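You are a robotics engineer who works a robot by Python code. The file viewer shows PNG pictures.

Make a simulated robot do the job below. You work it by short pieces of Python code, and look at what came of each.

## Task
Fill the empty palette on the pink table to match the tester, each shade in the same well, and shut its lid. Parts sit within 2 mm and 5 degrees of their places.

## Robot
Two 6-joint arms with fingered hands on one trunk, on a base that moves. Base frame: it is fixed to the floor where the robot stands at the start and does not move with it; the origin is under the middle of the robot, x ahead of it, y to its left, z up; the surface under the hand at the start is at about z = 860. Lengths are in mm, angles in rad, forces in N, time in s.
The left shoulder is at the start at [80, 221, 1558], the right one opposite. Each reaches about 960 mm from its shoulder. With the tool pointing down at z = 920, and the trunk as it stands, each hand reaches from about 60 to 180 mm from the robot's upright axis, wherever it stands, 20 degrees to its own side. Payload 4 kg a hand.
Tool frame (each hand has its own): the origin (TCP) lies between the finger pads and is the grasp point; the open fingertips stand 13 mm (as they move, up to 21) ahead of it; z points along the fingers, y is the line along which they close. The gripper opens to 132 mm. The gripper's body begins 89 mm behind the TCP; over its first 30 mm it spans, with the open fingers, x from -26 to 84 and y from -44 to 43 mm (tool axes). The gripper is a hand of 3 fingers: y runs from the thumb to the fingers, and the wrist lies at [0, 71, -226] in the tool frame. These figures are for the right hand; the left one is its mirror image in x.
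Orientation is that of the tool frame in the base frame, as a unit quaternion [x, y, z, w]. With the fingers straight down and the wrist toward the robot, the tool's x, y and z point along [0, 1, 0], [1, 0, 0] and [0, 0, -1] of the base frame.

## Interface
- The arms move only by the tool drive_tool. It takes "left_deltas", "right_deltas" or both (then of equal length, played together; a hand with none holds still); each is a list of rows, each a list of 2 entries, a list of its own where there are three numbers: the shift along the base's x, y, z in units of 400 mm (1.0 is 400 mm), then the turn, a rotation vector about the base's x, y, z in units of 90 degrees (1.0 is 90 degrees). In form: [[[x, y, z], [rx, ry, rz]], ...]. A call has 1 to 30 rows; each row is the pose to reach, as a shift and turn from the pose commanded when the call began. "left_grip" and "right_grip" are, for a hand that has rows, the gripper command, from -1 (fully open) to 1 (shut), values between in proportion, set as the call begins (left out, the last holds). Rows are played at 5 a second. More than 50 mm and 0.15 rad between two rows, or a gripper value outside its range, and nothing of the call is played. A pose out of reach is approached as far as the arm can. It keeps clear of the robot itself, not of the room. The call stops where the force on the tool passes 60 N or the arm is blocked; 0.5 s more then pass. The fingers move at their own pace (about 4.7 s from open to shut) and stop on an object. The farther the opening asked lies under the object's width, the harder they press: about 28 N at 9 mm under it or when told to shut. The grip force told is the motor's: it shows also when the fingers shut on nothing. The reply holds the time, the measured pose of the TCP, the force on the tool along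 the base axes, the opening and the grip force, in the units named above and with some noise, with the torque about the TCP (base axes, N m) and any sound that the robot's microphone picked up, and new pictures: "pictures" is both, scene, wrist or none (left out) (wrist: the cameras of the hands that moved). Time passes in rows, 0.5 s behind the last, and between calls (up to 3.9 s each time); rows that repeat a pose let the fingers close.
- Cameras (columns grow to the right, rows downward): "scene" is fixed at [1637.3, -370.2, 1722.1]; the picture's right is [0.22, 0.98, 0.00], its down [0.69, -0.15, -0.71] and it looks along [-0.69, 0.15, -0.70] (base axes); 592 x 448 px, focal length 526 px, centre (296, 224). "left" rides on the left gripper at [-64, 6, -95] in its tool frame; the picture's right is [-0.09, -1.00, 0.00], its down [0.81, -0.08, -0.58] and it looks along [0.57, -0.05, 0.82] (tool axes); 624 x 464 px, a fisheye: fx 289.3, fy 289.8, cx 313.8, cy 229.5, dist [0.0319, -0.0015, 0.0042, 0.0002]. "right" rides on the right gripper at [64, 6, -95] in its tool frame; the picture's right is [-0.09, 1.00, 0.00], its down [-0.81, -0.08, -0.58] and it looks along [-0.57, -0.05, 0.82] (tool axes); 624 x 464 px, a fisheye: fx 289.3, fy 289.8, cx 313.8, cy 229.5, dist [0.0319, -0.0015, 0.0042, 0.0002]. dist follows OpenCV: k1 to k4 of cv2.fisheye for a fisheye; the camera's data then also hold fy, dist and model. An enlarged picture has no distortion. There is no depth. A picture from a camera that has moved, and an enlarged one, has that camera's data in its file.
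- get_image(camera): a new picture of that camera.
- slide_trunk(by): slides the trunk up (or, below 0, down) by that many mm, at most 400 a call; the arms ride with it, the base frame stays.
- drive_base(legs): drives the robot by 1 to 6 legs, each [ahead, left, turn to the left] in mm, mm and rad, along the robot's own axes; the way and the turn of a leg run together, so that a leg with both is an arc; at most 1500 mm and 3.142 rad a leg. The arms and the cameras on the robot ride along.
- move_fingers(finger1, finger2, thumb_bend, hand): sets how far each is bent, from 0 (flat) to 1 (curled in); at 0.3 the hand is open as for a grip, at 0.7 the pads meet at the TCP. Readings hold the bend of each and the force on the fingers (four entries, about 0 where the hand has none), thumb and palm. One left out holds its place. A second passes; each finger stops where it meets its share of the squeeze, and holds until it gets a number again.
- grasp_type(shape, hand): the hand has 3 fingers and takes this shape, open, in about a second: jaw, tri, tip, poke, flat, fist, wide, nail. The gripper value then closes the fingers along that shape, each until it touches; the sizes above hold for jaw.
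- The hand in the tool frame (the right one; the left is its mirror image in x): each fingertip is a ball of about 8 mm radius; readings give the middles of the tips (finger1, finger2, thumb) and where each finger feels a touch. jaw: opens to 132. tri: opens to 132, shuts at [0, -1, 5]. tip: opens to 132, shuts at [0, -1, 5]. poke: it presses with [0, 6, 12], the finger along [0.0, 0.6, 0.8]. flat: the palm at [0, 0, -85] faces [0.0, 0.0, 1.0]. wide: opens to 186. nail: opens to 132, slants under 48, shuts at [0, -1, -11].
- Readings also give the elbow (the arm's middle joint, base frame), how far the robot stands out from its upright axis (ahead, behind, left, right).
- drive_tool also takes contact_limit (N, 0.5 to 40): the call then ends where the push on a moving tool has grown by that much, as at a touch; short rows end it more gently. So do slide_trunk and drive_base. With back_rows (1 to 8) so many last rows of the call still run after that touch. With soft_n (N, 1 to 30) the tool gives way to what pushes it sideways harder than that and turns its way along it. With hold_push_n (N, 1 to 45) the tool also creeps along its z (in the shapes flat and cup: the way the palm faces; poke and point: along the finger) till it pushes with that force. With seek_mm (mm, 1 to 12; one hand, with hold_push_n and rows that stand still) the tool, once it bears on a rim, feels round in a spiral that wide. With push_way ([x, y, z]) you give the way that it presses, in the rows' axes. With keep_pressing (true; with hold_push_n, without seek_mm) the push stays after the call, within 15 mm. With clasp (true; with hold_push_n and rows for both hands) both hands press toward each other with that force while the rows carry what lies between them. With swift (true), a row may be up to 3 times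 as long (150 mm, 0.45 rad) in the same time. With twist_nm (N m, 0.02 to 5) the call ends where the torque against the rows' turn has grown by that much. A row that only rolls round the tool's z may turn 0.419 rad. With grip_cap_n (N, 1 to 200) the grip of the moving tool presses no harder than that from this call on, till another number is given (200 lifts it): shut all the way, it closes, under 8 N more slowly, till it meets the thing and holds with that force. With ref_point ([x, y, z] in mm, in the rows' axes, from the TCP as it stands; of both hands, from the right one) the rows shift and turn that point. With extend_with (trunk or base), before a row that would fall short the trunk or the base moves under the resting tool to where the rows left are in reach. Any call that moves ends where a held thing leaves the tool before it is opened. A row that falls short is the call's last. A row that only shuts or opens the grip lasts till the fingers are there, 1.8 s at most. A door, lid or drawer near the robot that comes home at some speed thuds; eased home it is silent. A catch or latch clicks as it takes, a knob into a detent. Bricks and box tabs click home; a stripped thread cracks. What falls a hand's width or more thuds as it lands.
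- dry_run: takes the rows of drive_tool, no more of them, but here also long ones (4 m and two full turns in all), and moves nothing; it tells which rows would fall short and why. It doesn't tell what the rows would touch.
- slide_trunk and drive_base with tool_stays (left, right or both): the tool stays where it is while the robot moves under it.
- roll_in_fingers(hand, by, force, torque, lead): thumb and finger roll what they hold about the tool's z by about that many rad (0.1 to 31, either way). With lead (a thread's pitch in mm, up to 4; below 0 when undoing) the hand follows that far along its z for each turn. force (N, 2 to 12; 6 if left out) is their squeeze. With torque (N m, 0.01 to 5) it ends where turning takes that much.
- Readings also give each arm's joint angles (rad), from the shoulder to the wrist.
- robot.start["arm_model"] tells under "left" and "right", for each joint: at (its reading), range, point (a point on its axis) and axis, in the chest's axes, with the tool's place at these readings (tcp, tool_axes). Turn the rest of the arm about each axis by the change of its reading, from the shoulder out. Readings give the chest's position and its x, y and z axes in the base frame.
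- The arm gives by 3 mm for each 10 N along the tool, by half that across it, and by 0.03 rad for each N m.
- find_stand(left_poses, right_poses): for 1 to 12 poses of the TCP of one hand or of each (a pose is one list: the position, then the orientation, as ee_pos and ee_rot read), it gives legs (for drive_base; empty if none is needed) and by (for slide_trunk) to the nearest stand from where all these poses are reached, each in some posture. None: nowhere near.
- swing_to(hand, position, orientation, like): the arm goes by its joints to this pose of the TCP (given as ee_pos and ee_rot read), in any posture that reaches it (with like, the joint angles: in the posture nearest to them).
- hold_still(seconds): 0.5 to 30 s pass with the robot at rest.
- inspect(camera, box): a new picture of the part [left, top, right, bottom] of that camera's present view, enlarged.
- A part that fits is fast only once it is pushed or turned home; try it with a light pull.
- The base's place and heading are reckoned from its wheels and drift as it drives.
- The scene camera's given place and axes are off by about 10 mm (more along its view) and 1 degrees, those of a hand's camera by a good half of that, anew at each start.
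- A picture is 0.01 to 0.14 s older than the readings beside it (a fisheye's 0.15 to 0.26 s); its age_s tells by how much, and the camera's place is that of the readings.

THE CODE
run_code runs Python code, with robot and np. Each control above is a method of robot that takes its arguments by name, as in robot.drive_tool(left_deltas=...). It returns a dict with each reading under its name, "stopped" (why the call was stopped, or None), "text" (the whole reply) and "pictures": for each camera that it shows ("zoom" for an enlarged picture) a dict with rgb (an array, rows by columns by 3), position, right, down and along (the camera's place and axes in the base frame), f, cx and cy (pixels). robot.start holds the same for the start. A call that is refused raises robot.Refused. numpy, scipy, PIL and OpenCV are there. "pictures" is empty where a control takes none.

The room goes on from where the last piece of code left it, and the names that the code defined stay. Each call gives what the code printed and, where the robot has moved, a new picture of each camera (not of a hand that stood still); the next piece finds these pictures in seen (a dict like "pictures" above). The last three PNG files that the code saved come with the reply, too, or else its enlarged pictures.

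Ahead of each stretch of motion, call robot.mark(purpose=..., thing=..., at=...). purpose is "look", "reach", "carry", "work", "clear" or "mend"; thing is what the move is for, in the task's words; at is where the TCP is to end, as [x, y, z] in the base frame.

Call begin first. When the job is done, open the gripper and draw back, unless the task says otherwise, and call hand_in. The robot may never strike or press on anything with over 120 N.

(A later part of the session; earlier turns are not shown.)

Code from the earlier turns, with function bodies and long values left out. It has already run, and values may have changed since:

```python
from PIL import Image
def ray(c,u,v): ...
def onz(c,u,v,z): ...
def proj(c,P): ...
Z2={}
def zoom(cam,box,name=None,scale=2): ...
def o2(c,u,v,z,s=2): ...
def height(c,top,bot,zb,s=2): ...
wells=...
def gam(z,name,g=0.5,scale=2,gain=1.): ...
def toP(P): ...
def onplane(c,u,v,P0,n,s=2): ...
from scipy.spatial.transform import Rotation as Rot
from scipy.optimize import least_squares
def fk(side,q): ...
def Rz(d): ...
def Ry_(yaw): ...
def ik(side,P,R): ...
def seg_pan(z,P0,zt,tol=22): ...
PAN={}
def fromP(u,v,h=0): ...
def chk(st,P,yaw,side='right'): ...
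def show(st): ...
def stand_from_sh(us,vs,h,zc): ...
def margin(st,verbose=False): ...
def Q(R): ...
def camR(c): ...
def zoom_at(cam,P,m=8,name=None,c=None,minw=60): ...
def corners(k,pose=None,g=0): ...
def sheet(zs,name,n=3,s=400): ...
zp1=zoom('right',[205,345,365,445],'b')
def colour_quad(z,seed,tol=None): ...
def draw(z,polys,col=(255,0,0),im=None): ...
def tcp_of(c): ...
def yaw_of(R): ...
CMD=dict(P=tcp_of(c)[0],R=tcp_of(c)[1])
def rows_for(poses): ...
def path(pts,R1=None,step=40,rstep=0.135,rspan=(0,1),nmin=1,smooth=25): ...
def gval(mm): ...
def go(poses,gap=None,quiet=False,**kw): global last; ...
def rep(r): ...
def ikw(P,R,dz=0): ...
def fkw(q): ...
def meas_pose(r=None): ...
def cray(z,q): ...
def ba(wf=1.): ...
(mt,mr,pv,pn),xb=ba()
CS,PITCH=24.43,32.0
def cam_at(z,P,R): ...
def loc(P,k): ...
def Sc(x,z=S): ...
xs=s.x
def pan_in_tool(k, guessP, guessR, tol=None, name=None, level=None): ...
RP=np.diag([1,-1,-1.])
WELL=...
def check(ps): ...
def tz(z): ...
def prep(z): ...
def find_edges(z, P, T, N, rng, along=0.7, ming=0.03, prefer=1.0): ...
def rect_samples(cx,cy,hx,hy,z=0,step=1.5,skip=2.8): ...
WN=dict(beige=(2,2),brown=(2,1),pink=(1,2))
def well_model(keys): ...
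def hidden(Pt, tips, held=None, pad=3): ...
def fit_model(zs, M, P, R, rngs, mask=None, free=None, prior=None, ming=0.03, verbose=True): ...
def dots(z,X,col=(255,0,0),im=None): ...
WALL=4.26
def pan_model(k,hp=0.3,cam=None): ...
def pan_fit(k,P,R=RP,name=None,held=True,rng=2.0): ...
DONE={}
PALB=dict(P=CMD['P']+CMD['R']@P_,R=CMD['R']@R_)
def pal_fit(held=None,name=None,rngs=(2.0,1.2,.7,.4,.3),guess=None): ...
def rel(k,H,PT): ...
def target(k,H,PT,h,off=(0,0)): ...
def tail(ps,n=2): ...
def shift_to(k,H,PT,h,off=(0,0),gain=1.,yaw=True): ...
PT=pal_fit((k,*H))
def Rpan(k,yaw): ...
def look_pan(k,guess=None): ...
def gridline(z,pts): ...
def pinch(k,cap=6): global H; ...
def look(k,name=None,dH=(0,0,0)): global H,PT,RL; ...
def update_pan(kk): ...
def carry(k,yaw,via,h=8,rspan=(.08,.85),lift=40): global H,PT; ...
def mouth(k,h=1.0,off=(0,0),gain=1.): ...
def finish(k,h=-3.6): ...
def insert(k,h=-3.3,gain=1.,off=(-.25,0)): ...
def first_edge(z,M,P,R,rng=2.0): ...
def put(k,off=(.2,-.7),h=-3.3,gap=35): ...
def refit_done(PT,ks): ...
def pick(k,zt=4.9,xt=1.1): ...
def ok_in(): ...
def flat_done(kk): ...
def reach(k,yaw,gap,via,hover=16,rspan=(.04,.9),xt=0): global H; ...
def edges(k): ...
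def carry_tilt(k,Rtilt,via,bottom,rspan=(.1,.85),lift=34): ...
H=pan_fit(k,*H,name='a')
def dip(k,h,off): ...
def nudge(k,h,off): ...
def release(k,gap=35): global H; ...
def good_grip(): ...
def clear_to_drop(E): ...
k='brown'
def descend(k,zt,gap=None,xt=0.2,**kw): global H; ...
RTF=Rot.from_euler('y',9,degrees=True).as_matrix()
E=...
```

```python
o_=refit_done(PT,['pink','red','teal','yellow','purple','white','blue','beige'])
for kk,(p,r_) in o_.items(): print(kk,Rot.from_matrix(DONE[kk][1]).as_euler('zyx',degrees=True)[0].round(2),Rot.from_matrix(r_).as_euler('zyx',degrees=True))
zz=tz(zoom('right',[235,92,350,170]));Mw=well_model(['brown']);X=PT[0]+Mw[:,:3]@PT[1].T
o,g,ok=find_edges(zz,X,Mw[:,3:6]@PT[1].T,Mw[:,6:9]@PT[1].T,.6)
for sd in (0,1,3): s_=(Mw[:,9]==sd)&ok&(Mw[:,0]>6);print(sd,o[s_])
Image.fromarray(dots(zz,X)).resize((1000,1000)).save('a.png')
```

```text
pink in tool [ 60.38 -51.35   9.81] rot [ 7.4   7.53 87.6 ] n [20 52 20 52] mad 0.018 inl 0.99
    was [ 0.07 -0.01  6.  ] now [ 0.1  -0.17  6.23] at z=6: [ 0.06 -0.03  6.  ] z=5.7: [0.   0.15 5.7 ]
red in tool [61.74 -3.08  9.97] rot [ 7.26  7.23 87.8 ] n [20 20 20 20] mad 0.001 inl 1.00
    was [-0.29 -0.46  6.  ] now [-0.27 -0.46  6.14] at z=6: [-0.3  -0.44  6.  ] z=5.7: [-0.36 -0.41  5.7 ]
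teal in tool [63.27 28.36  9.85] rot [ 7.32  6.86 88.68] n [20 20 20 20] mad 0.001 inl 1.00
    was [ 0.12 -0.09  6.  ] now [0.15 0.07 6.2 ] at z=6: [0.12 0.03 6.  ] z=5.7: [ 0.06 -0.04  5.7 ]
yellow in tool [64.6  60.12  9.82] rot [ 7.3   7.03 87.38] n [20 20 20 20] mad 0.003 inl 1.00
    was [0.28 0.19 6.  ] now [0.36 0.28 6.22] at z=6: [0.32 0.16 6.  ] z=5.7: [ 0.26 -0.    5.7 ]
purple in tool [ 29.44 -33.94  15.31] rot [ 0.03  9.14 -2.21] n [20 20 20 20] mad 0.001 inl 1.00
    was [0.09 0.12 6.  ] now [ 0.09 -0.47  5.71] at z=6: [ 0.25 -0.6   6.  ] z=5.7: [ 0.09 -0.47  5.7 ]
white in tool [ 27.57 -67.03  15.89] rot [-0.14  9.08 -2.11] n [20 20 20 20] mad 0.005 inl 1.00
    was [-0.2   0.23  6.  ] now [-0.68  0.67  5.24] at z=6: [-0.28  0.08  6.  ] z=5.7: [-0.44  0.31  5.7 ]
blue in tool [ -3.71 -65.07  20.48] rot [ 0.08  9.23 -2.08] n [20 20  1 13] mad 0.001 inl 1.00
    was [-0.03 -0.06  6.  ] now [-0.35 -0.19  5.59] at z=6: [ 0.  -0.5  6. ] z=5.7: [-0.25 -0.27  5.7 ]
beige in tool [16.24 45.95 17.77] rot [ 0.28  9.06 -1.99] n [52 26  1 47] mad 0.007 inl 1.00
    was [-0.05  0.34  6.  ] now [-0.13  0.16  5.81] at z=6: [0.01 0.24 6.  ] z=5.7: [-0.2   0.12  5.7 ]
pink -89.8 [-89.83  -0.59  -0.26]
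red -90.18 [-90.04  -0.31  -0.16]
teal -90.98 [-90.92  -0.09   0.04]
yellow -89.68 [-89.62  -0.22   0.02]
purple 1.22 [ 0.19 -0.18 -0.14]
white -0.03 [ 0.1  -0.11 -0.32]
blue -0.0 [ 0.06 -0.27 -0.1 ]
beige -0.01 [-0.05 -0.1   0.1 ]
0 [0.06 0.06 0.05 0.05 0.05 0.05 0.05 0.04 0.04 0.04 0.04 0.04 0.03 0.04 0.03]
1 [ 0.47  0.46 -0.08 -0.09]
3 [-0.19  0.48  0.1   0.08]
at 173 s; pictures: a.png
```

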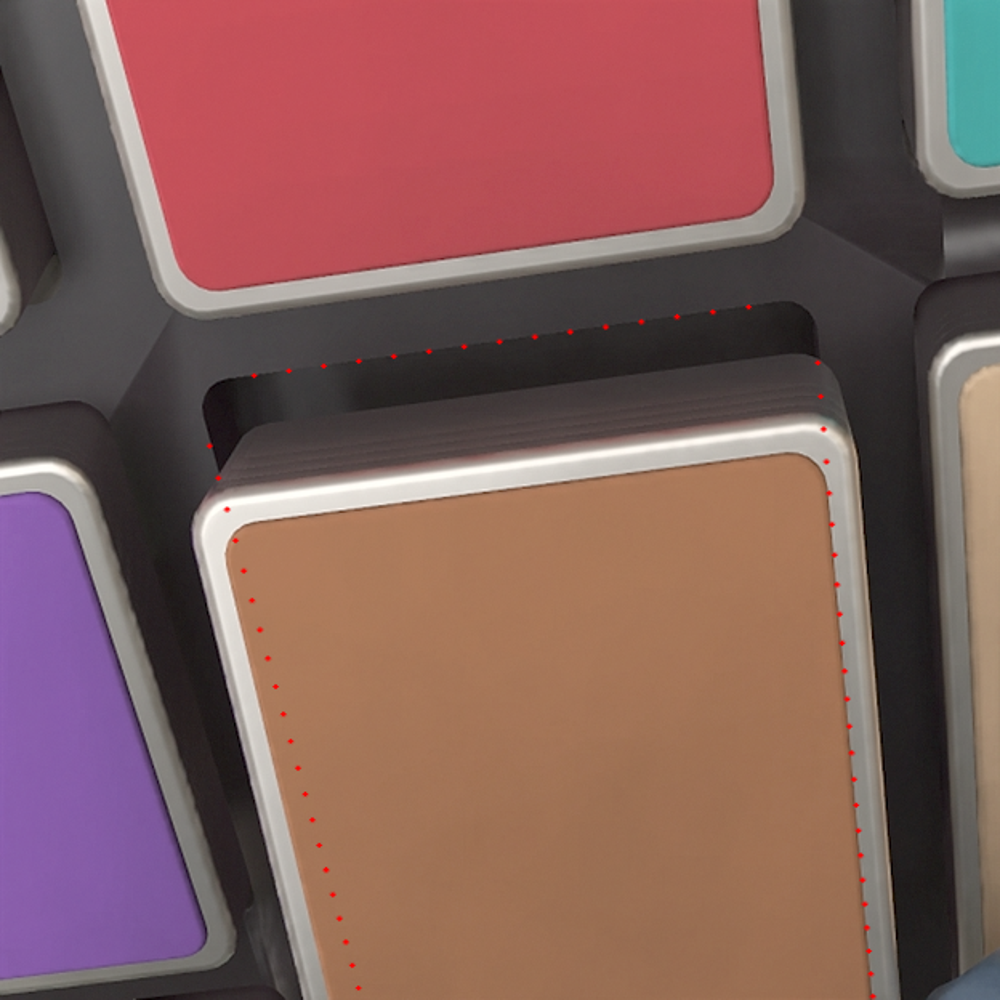

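```python
for kk in ('purple','blue'): DONE[kk]=o_[kk];flat_done(kk)
DONE['blue']=(DONE['blue'][0]+[0,.15,0],DONE['blue'][1]);DONE['purple']=(DONE['purple'][0]+[-.05,.08,0],DONE['purple'][1])
look(k)
mouth(k,h=5.0,off=(.35,-.6));E=edges(k)
```

```text
brown in tool [14.2  -0.7   4.37] rot [ 0.17 -0.1  -1.81] n [20 40 20 32] mad 0.005 inl 1.00
palette [1114.36 -332.89  877.88] moved [-0.01 -0.05 -0.07] eul [-0.01 -0.03 15.24] n 1119 mad 0.033 inl 0.84
   brown bottom off well: v -0.27 u -1.06  h 7.33  yaw -0.30 tilt [ 9.09 -0.22]
t 174.2 stopped None | tcp [1086.74 -340.46  900.54] err [-1.68  0.36 -0.72] roterr [-0.01  0.16 -0.44] F [-0.6, -0.3, -0.2] gap 24.7 gf 5.5 [2.6, 2.7, 0.0, 0.0, 5.1, 0.0] tips [[11.7, 18.8, 5.3], [-12.3, 19.8, 5.0], [0.3, -20.4, 4.1]]
    ['left_mean force: [-0.09, -0.39, -0.1]', 'right_mean force: [-0.19, 0.21, -0.51]', 'right_touch: [[11.4, 12.4, 5.7], [-12.0, 13.4, 4.8], [-0.7, -14.2, 6.1]]', "right joints allow a turn about the tool's z of: [1.571, -0.175]"]
brown in tool [14.2  -0.78  4.5 ] rot [-0.54 -1.17 -1.5 ] n [20 40 20 32] mad 0.004 inl 1.00
palette [1115.5  -333.41  876.95] moved [ 1.15 -0.51 -0.93] eul [ 0.   -0.1  15.23] n 1111 mad 0.032 inl 0.86
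   brown bottom off well: v -0.85 u 0.13  h 5.86  yaw -0.48 tilt [10.22  0.49]
   corner gaps (v,u,h): {'BL': array([ 0.2 ,  0.05, 10.97]), 'BR': array([-0.02,  0.9 , 11.24]), 'FL': array([1.68, 0.63, 0.48]), 'FR': array([1.9 , 0.31, 0.75])}
   tip bottoms [array([-18.  , -19.25,   8.37]), array([-41.67, -19.38,  12.47]), array([-27.66,  20.34,  11.16])]
at 174 s; pictures: scene, a.png
```

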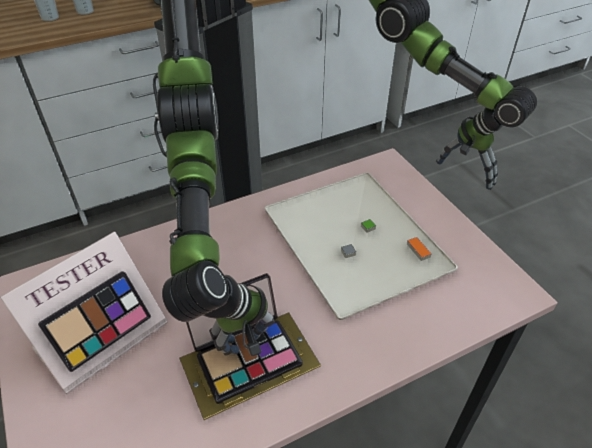

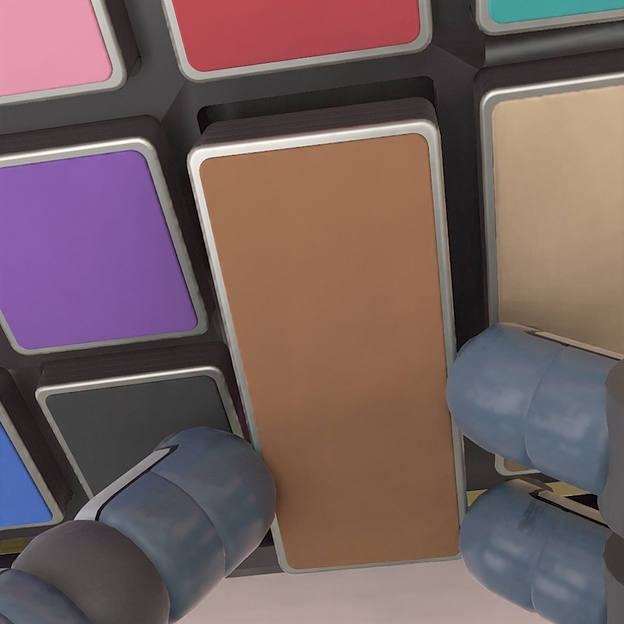

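```python
def brown_to(gapF,h,tilt=None,du=0.):
    p,r_=RL[:2];Pb,Rb=CMD['P']+CMD['R']@PT[0],CMD['R']@PT[1]
    e_t=H[0]+H[1]@[29.4,0,-12];Rt=CMD['R']
    if tilt is not None:
        dR=Rz(-RL[2][3])@Rot.from_euler('y',tilt-np.degrees(np.arcsin(r_[0,2])),degrees=True).as_matrix();Rt=Rb@dR@Rb.T@CMD['R']
    Pt=Pb+Rb@np.array([-16+29.87-gapF,du,h])-Rt@e_t;P0=CMD['P'];rv=Rot.from_matrix(Rt@CMD['R'].T).as_rotvec()
    go([(P0+(Pt-P0)*f,Rot.from_rotvec(rv*f).as_matrix()@CMD['R']) for f in (.3,.65,.9,.99,1)],contact_limit=2);look(k);return edges(k)
E=brown_to(.9,-1.3,tilt=9.0)
```

```text
t 175.4 stopped None | tcp [1089.47 -340.41  897.37] err [ 0.64  0.49 -1.07] roterr [-0.    0.35 -0.44] F [-0.2, 0.7, 0.2] gap 24.7 gf 6.0 [2.8, 2.8, 0.0, 0.1, 5.0, 0.0] tips [[11.7, 18.8, 5.3], [-12.3, 19.8, 5.0], [0.3, -20.4, 4.1]]
    ['right_touch: [[11.7, 13.5, 4.8], [-11.8, 12.6, 4.9], [0.5, -14.3, 6.6]]', "right joints allow a turn about the tool's z of: [1.571, -0.349]"]
brown in tool [14.2  -0.8   4.54] rot [-0.6  -1.22 -1.51] n [20 40 20 32] mad 0.005 inl 1.00
palette [1115.39 -333.91  876.99] moved [-0.12 -0.5   0.04] eul [-0.02 -0.25 15.2 ] n 1092 mad 0.034 inl 0.85
   brown bottom off well: v 0.16 u 0.50  h 3.27  yaw 0.04 tilt [9.17 0.6 ]
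   corner gaps (v,u,h): {'BL': array([ 1.  , -0.06,  7.83]), 'BR': array([1.02, 1.  , 8.11]), 'FL': array([ 0.69, -0.  , -1.58]), 'FR': array([ 0.68,  0.95, -1.3 ])}
   tip bottoms [array([-17.02, -18.9 ,   5.78]), array([-40.77, -19.24,   9.41]), array([-27.08,  20.6 ,   8.39])]
at 175 s; pictures: scene, a.png
```

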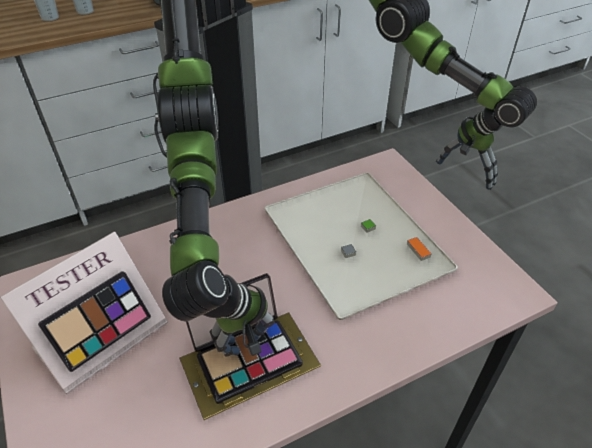

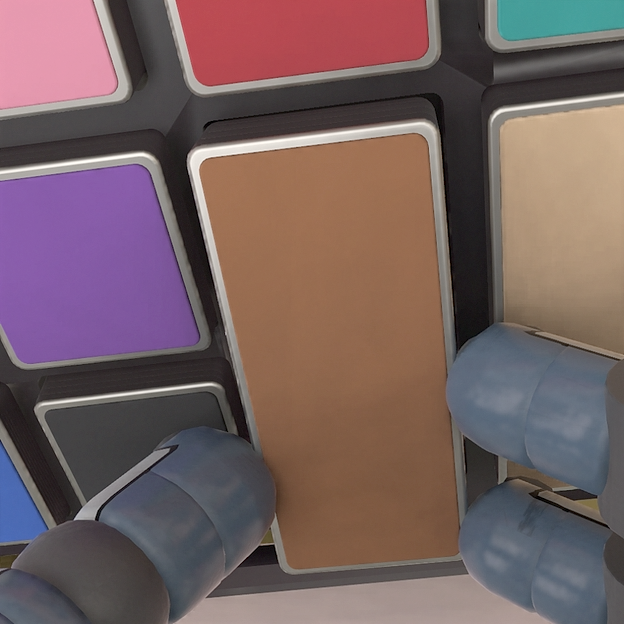

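```python
E=brown_to(.55,-1.4,du=.08)
if min(min(e[0],e[1]) for n_,e in E.items() if n_[0]=='B')>.1 and E['BL'][0]>.7: release(k,31.5)
```

```text
t 176.6 stopped None | tcp [1089.39 -341.89  897.16] err [ 0.32 -0.64 -1.32] roterr [ 0.07  0.28 -0.37] F [0.3, 0.6, -0.7] gap 24.7 gf 5.9 [2.8, 2.7, 0.0, 0.1, 5.1, 0.1] tips [[11.7, 18.8, 5.3], [-12.3, 19.8, 5.0], [0.3, -20.4, 4.1]]
    ['left_mean force: [0.79, -0.07, 0.68]', 'right_mean force: [-0.47, -0.06, -0.45]', 'right_touch: [[11.0, 12.7, 6.4], [-11.6, 13.6, 4.9], [-0.1, -14.0, 5.9]]', "right joints allow a turn about the tool's z of: [1.571, -0.349]"]
brown in tool [14.19 -0.85  4.55] rot [-0.66 -1.24 -1.57] n [20 40 20 32] mad 0.004 inl 1.00
palette [1115.07 -333.47  877.02] moved [-0.31  0.44  0.03] eul [-0.14 -0.   15.26] n 1089 mad 0.036 inl 0.81
   brown bottom off well: v 0.46 u -0.35  h 3.20  yaw 0.05 tilt [8.94 0.53]
   corner gaps (v,u,h): {'BL': array([1.28, 0.81, 7.66]), 'BR': array([1.31, 0.13, 7.91]), 'FL': array([ 0.38,  0.84, -1.51]), 'FR': array([ 0.35,  0.1 , -1.26])}
   tip bottoms [array([-16.78, -19.82,   5.68]), array([-40.54, -20.15,   9.2 ]), array([-26.82,  19.68,   8.33])]
t 177.6 stopped None | tcp [1089.4  -341.88  897.16] err [ 0.33 -0.63 -1.33] roterr [ 0.07  0.27 -0.38] F [0.1, 0.2, 0.2] gap 31.3 gf 0.1 [0.1, 0.0, 0.0, 0.0, 0.1, 0.1] tips [[12.7, 24.4, 4.6], [-11.8, 22.8, 5.1], [-0.3, -23.6, 3.7]]
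    ['left_mean force: [0.04, -0.23, -0.01]', 'right_mean force: [-0.04, 0.11, -0.04]', "right joints allow a turn about the tool's z of: [1.571, -0.349]"]
brown in tool [13.41 -0.86 13.97] rot [ 0.08  8.16 -1.97] n [20 52 20 52] mad 0.005 inl 1.00
palette [1115.06 -333.56  876.87] moved [-0.01 -0.09 -0.15] eul [-0.11 -0.02 15.25] n 1050 mad 0.034 inl 0.82
   brown bottom off well: v 0.43 u -0.10  h -6.02  yaw 0.37 tilt [-0.42 -0.07]
SEATED brown
at 178 s; pictures: scene, right, a.png
```

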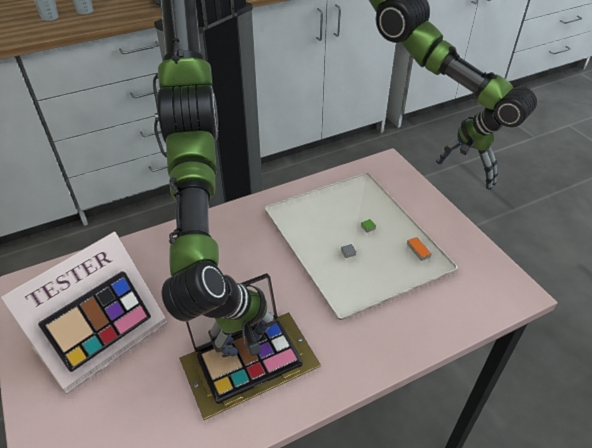

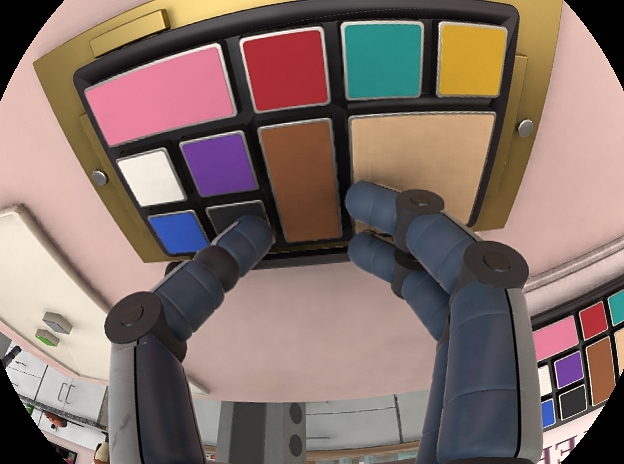

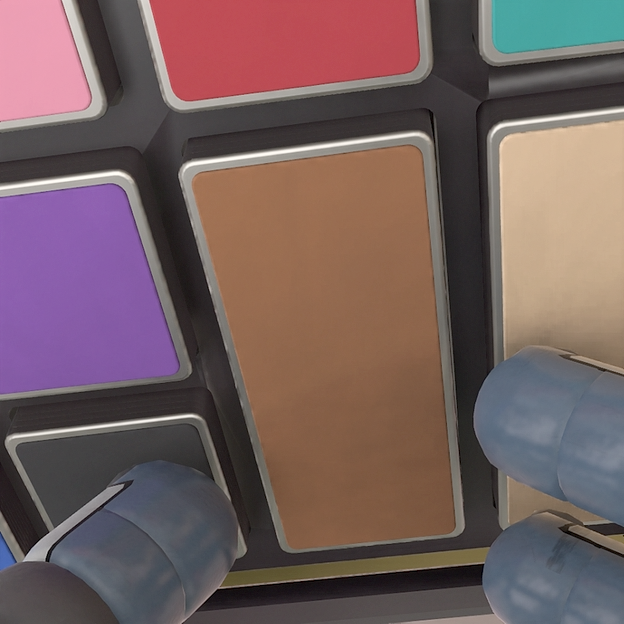

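```python
# scene camera in the palette frame (x=v, y=u), from the empty wells
Pb,Rb=np.array([1114.6,-333.8,877.]),Rz(15.05)
def in_pal(z,x):
    Rc=Rot.from_rotvec(x[3:]/100).as_matrix()@Rb.T@camR(Sc(xs));d=dict(z);d.pop('L',None);d.update(position=Rb.T@(Sc(xs)['position']-Pb)+x[:3],right=Rc[:,0],down=Rc[:,1],along=Rc[:,2]);return d
X3=[];x2=[]
for kk,w in wells.items():
    hw=(np.array(WN.get(kk,(1,1)))*PITCH-WALL)/2
    for (a_,b_),q in zip([(-1,-1),(-1,1),(1,1),(1,-1)],w): X3.append([WELL[kk][1]+a_*hw[0],WELL[kk][0]+b_*hw[1],0]);x2.append(np.array(q)/2)
s=least_squares(lambda x:np.r_[(proj(in_pal(Z2['pal'],x),X3)-x2).ravel()/.5,x[:3]/4,x[3:]/.3],np.zeros(6));xp=s.x;print(xp,s.fun[:-6].std()*.5)
Lp=in_pal(Z2['lid'],xp);ey=np.array([0,1.,0])
for n_,q,uu in [('TR inner',(868,96),85.7),('TR outer',(842,68),85.7),('BR',(934,482),85.7),('TL inner',(76,397),-85.7),('TL outer',(64,365),-85.7),('BL',(192,784),-85.7),('tabR',(542,152),16),('tabL',(377,213),-16)]:
    print(n_,onplane(Lp,*q,ey*uu,ey))
def lid_pts(al,hv=-54.3,hz=.3,Ln=107.6,th=11.5):
    a=np.radians(al);e1=np.array([np.cos(a),0,np.sin(a)]);e2=np.array([-np.sin(a),0,np.cos(a)]);o=np.array([hv,0,hz])
    return [[o+e1*r_+e2*t_+ey*u_ for r_,u_ in [(0.5,85.7),(Ln,85.7),(Ln,-85.7),(0.5,-85.7)]] for t_ in (0,th)]
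im=draw(Lp,[proj(Lp,q) for q in lid_pts(105)]);Image.fromarray(im).resize((1184,896)).save('a.png')
zs_=cam_at(zp1,Rb.T@(pv[0][0]-Pb),Rb.T@pv[0][1]);Image.fromarray(draw(zs_,[proj(zs_,q) for q in lid_pts(105)])).save('b.png')
```

```text
[ 8.81  6.94  5.35 -0.52  0.42  0.88] 0.8080175762810352
TR inner [-80.48  85.7  107.47]
TR outer [-94.22  85.7  102.06]
BR [-55.7   85.7    1.26]
TL inner [-87.32 -85.7   99.59]
TL outer [-93.39 -85.7  102.91]
BL [-61.71 -85.7   -6.03]
tabR [-86.14  16.   121.48]
tabL [-102.16  -16.    101.99]
at 178 s; pictures: a.png, b.png
```

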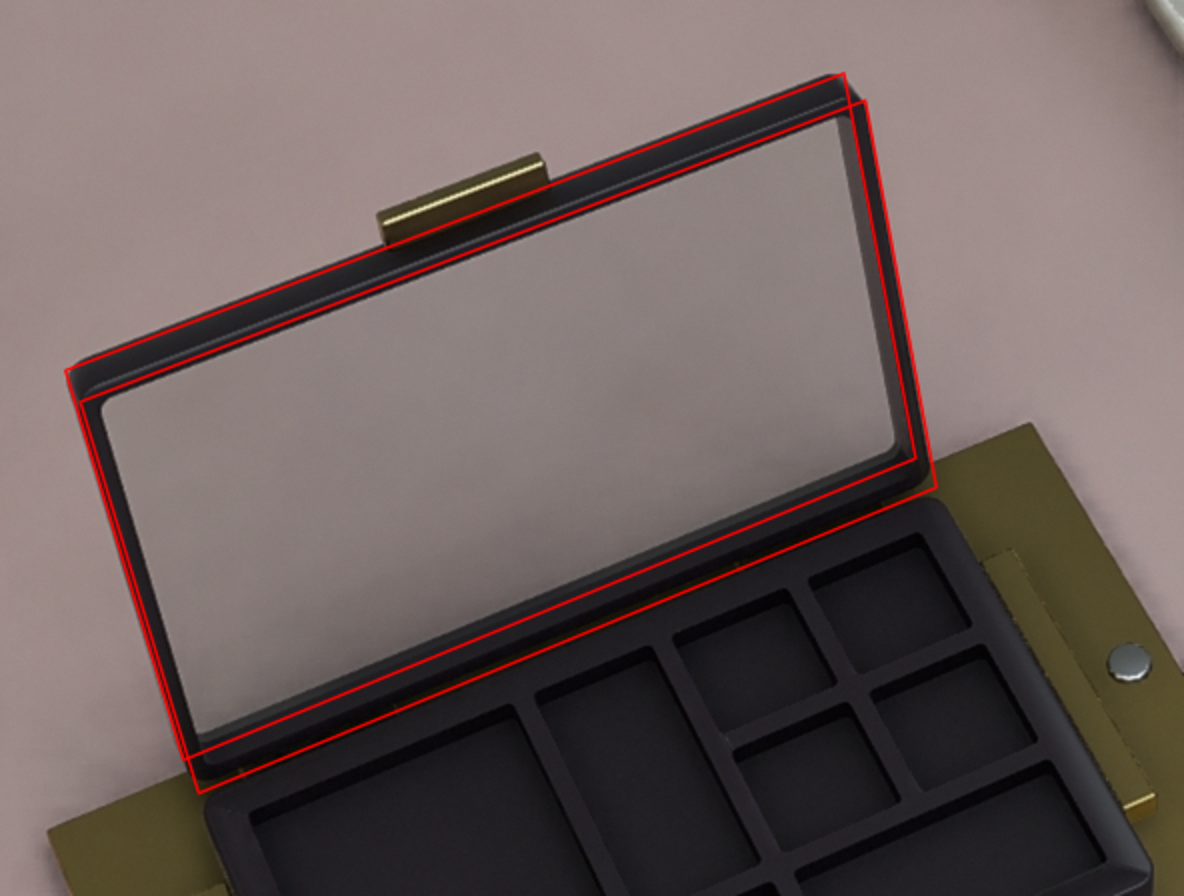

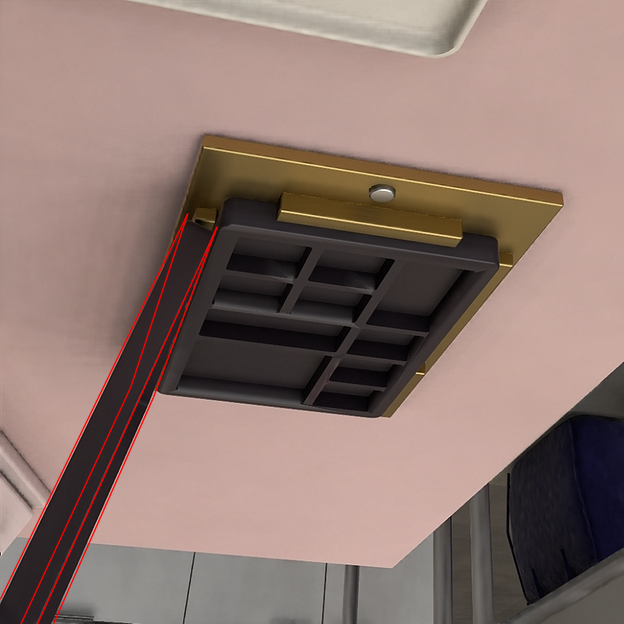

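```python
HG=np.array([-55.2,0,.3])
def W_(v,u,h): return Pb+Rb@np.array([v,u,h],float)
def Rl(phi,yaw=-180): return Rb@Rot.from_euler('y',phi,degrees=True).as_matrix()@Ry_(yaw)
def hand_balls(g=34):
    out=[];y0=g/2+9
    for x,sg in [(12,1),(-12,1),(0,-1)]:
        ch=[np.array(p_,float) for p_ in [(x,sg*y0,5),(x,sg*(y0+17),-13),(x,sg*(46+y0*.3),-40),(x,sg*30,-85)]]
        for (a_,b_),r_ in zip(zip(ch,ch[1:]),(10,14,14)): out+=[np.r_[a_+(b_-a_)*t,r_] for t in np.linspace(0,1,4)]
    out+=[(0,20,-108,28),(0,-20,-108,28),(66,7,-100,22),(-35,0,-135,20),(0,25,-172,45),(0,71,-226,70)]
    return np.array(out,float)
def lid_clear(P,R,al,g=34):
    B=hand_balls(g);X=(P+B[:,:3]@R.T-Pb)@Rb-HG;a=np.radians(al)
    q=np.c_[X[:,0]*np.cos(a)+X[:,2]*np.sin(a),X[:,1],-X[:,0]*np.sin(a)+X[:,2]*np.cos(a)]
    d1=np.linalg.norm(q-np.clip(q,[0,-86,0],[109,86,11]),axis=1);d2=np.linalg.norm(q-np.clip(q,[108,-18,2],[120,18,11]),axis=1)
    return (np.minimum(d1,d2)-B[:,3]).min()
ps=tail(path([W_(-14,0,70),W_(-22,0,142),W_(-88,0,143),W_(-88,0,126)],Rl(0),step=30,rspan=(.1,.85),smooth=35),1)
print([round(lid_clear(P,R,105)) for P,R in ps])
if check(ps) and min(lid_clear(P,R,105) for P,R in ps)>6:
    robot.mark(purpose='reach',thing='palette lid',at=W_(-86,0,100).tolist())
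    go(ps,gap=35)
    zl=zoom('right',[170,60,480,380],'a');zoom('scene',[170,240,330,420],'b')
```

```text
[10, 12, 16, 20, 22, 21, 20, 19, 18, 19, 20, 22, 18, 13, 12, 14, 15, 12, 9, 9, 9]
21 every row is in reach
t 182.6 stopped None | tcp [1029.2  -355.5  1002.32] err [-0.42  1.15 -0.68] roterr [ 0.15 -0.23 -0.47] F [0.4, 0.5, -0.3] gap 34.5 gf 0.1 [0.1, 0.0, 0.1, 0.0, 0.0, 0.0] tips [[11.9, 25.0, 5.9], [-12.4, 25.2, 4.9], [0.4, -26.2, 4.6]]
    ["right joints allow a turn about the tool's z of: [0.0, -1.396]"]
at 183 s; pictures: scene, right, a.png, b.png
```

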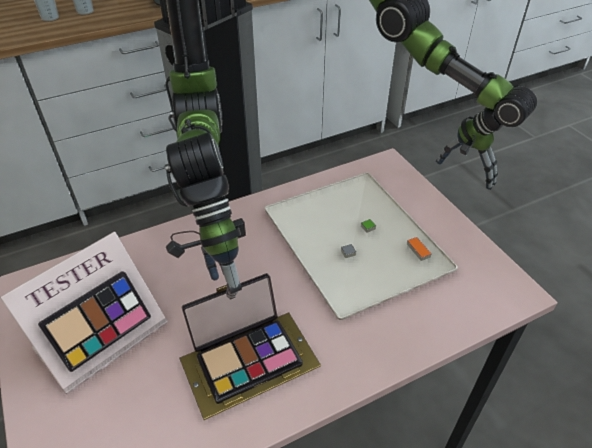

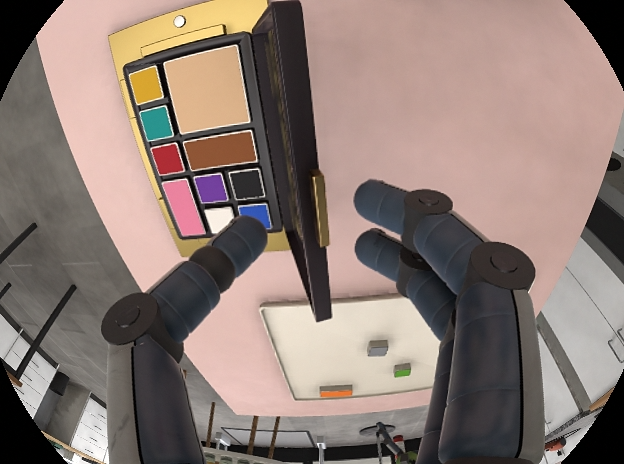

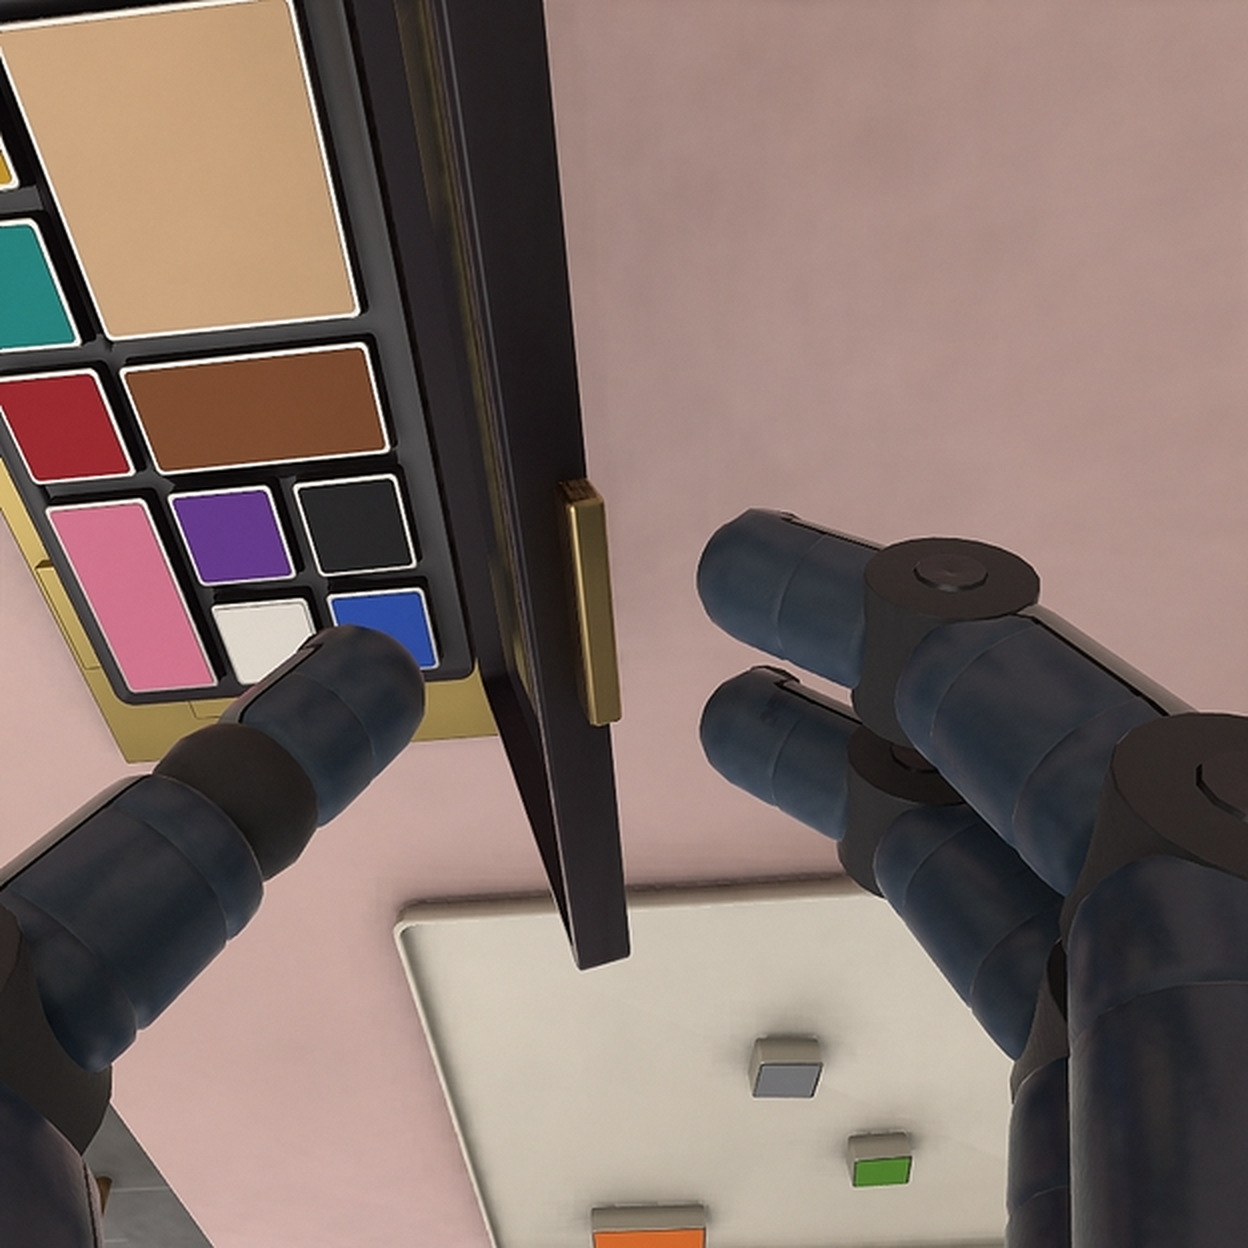

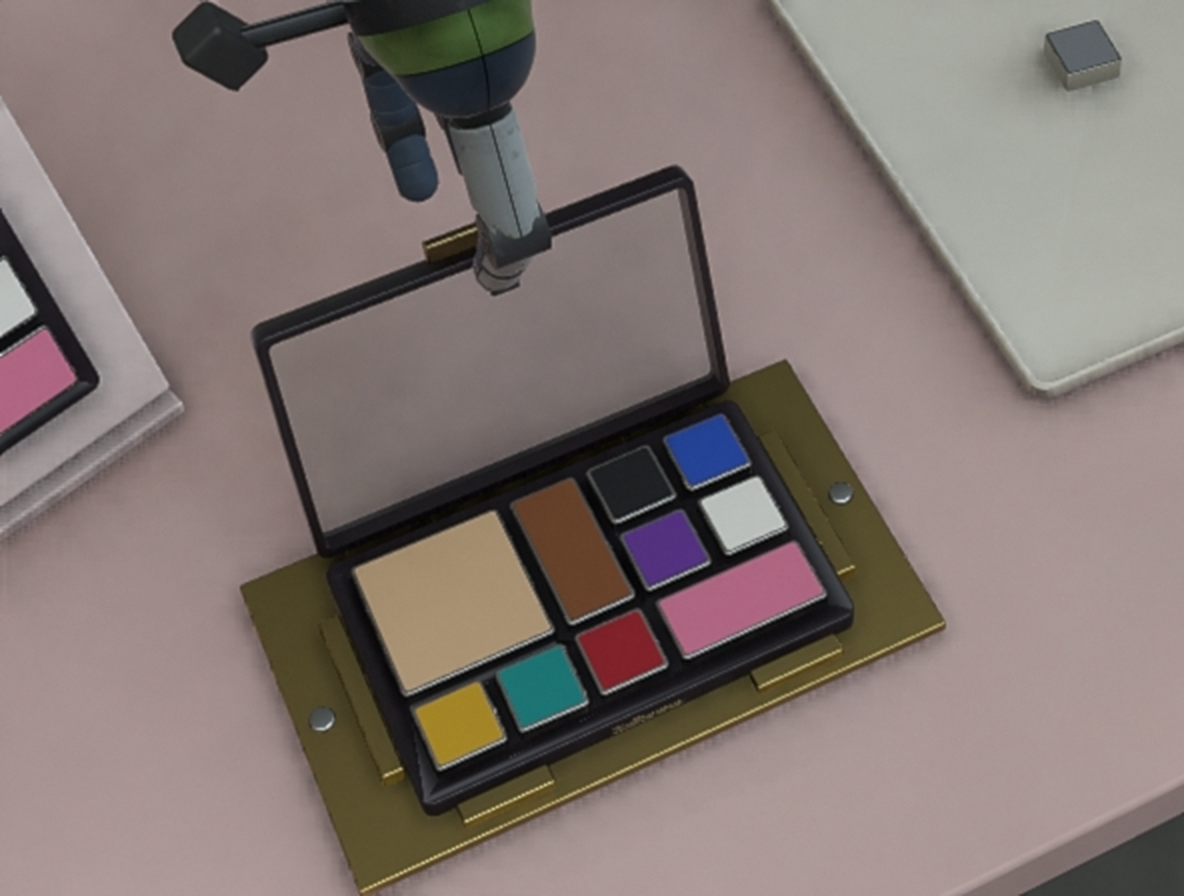

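```python
PALB.update(P=Pb.copy(),R=Rb.copy())
try: PT=pal_fit()
except AssertionError as ex: print(ex)
o_=refit_done(PT,['black','purple','brown','beige','pink','red','teal','yellow'])
for kk,(p,r_) in o_.items(): print(kk,Rot.from_matrix(r_).as_euler('zyx',degrees=True))
def lid_xy(al,rho,t):
    a=np.radians(al);return HG+rho*np.array([np.cos(a),0,np.sin(a)])+t*np.array([-np.sin(a),0,np.cos(a)])
def pose_f(al,rho,phi,t=19.,yf=25.3):
    R=Rl(phi,-177);return Pb+Rb@lid_xy(al,rho,t)-R@np.array([0,yf,5.]),R
als=[103,99,94,88,82,76,70,64,58,52,47,43,41,40.1,40]
arc=[]
for al in als:
    phi=np.interp(al,[40,90],[12,0]);rho=min(98,106-51.5*np.cos(np.radians(al+phi)));arc.append(pose_f(al,rho,phi))
ps=[(W_(-88,0,120),Rl(0,-179)),(W_(-87.5,0,109),Rl(0,-178)),(W_(-85,0,99),Rl(0,-177)),(W_(-78,0,96),Rl(0,-177))]+arc
for P,R in ps: print((P-Pb)@Rb)
check(ps)
```

```text
palette [1114.81 -334.41  877.07] moved [ 0.21 -0.61  0.07] eul [ 0.14  0.35 15.47] n 1341 mad 0.043 inl 0.80
black in tool [-31.19 -56.32 120.79] rot [ -0.25   0.11 -90.94] n [20 20 20 20] mad 0.001 inl 1.00
    was [0.18 0.06 6.  ] now [0.47 0.08 4.86] at z=6: [ 0.12 -0.45  6.  ] z=5.7: [ 0.21 -0.31  5.7 ]
purple in tool [-31.12 -88.45 120.75] rot [ -0.25   0.06 -90.31] n [20 20 20 20] mad 0.002 inl 1.00
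    was [ 0.2  -0.52  6.  ] now [ 0.6  -0.23  5.1 ] at z=6: [ 0.18 -0.64  6.  ] z=5.7: [ 0.32 -0.5   5.7 ]
brown in tool [  0.61 -72.61 120.6 ] rot [ -0.24   0.15 -90.57] n [20 52 20 52] mad 0.001 inl 1.00
    was [ 0.36 -0.12  6.  ] now [0.53 0.16 5.23] at z=6: [ 0.23 -0.08  6.  ] z=5.7: [0.35 0.02 5.7 ]
beige in tool [ 48.76 -72.41 120.  ] rot [ -0.28   0.02 -90.13] n [52 52 52 52] mad 0.002 inl 1.00
    was [-0.05  0.34  6.  ] now [-0.02  0.02  5.94] at z=6: [-0.04  0.01  6.  ] z=5.7: [0.07 0.04 5.7 ]
pink in tool [ -47.42 -119.93  120.16] rot [-0.34  0.07 -0.5 ] n [20 50  0 50] mad 0.001 inl 1.00
    was [ 0.07 -0.01  6.  ] now [ 0.2  -0.15  5.84] at z=6: [ 0.1  -0.24  6.  ] z=5.7: [ 0.29 -0.08  5.7 ]
red in tool [   0.73 -120.29  120.91] rot [-0.16  0.18 -0.11] n [20 20 20 20] mad 0.001 inl 1.00
    was [-0.29 -0.46  6.  ] now [ 0.21 -0.31  5.21] at z=6: [-0.28 -0.55  6.  ] z=5.7: [-0.09 -0.46  5.7 ]
teal in tool [  32.41 -120.58  120.42] rot [-0.29  0.14  0.72] n [20 20 20 20] mad 0.001 inl 1.00
    was [ 0.12 -0.09  6.  ] now [0.26 0.01 5.78] at z=6: [ 0.13 -0.02  6.  ] z=5.7: [0.31 0.02 5.7 ]
yellow in tool [  64.24 -120.69  120.02] rot [-0.42  0.19 -0.54] n [20 20 20 20] mad 0.001 inl 1.00
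    was [0.28 0.19 6.  ] now [0.14 0.18 6.25] at z=6: [0.3  0.18 6.  ] z=5.7: [0.48 0.18 5.7 ]
black [ 0.53 -0.25 -0.37]
purple [-0.11 -0.22 -0.34]
brown [ 0.16 -0.29 -0.39]
beige [-0.28 -0.18 -0.33]
pink [-89.92  -0.    -0.21]
red [-90.31  -0.18  -0.32]
teal [-91.13  -0.05  -0.28]
yellow [-89.87   0.08  -0.33]
[-88.   0. 120.]
[-87.5   0.  109. ]
[-85.  -0.  99.]
[-78.  -0.  96.]
[-70.49   1.32  96.51]
[-64.03   1.32  99.12]
[-55.72   1.32 101.74]
[-45.46   1.32 103.69]
[-34.96   1.32 104.14]
[-24.78   1.32 102.03]
[-15.82   1.32  96.59]
[-7.78  1.32 90.48]
[-0.67  1.32 83.85]
[ 5.51  1.32 76.86]
[ 9.98  1.32 70.84]
[13.13  1.32 65.94]
[14.57  1.32 63.48]
[15.18  1.32 62.37]
[15.25  1.32 62.25]
19 every row is in reach
at 183 s; pictures: scene, 919_zoom.png, 921_zoom.png, 923_zoom.png
```

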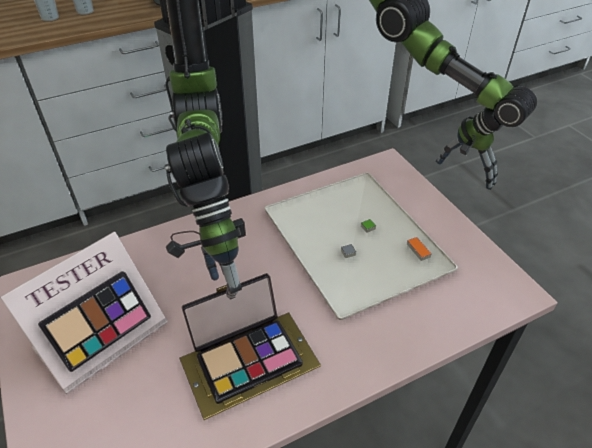

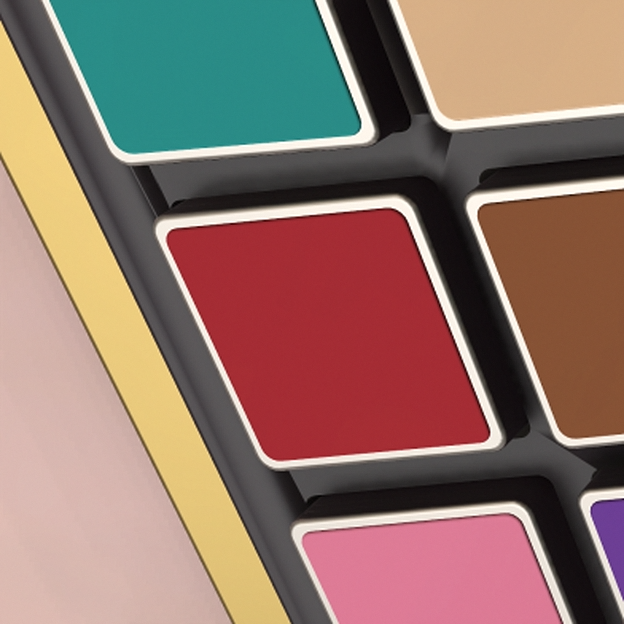

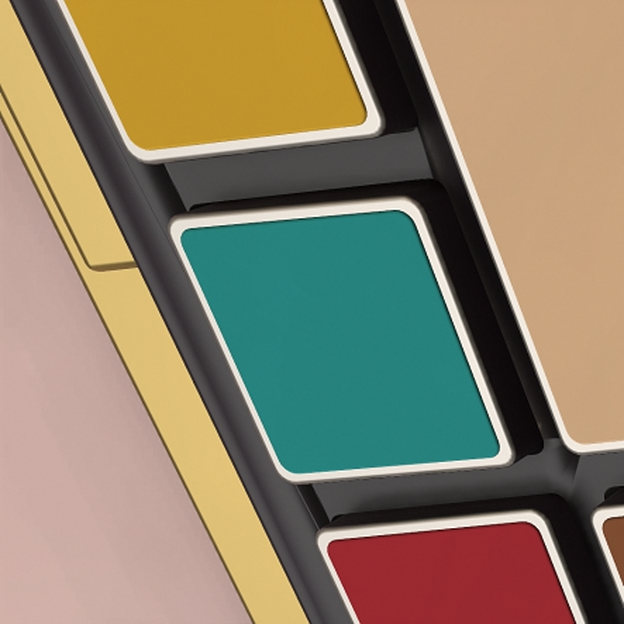

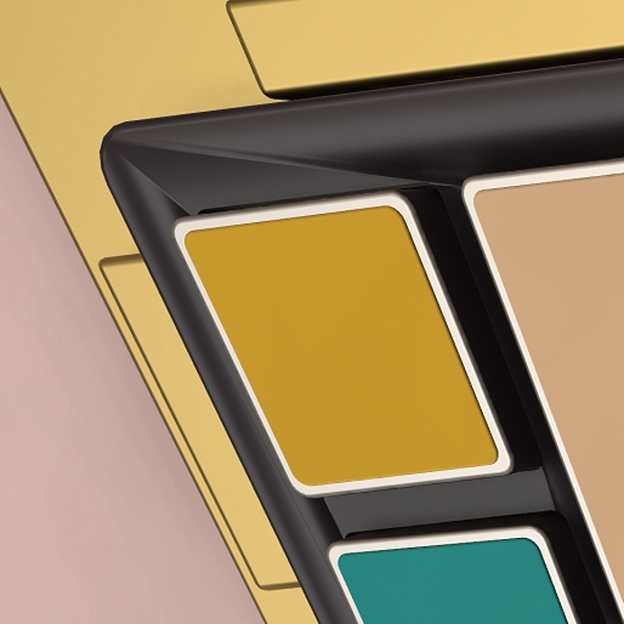

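```python
robot.mark(purpose='work',thing='palette lid',at=W_(60,0,22).tolist())
r=go(ps,contact_limit=8)
zl=zoom('right',[150,20,500,400],'a',1);zoom('scene',[170,240,330,420],'b')
```

```text
t 189.2 stopped None | tcp [1129.8  -328.51  936.81] err [ 0.81  0.05 -2.44] roterr [ 0.01 -0.21 -0.32] F [0.4, 0.5, -0.3] gap 35.2 gf 0.2 [0.1, 0.0, 0.0, 0.0, 0.1, 0.0] tips [[11.9, 24.8, 4.9], [-12.4, 25.2, 4.9], [0.4, -26.2, 4.6]]
    ["right joints allow a turn about the tool's z of: [0.0, -1.222]"]
at 189 s; pictures: scene, right, a.png, b.png
```

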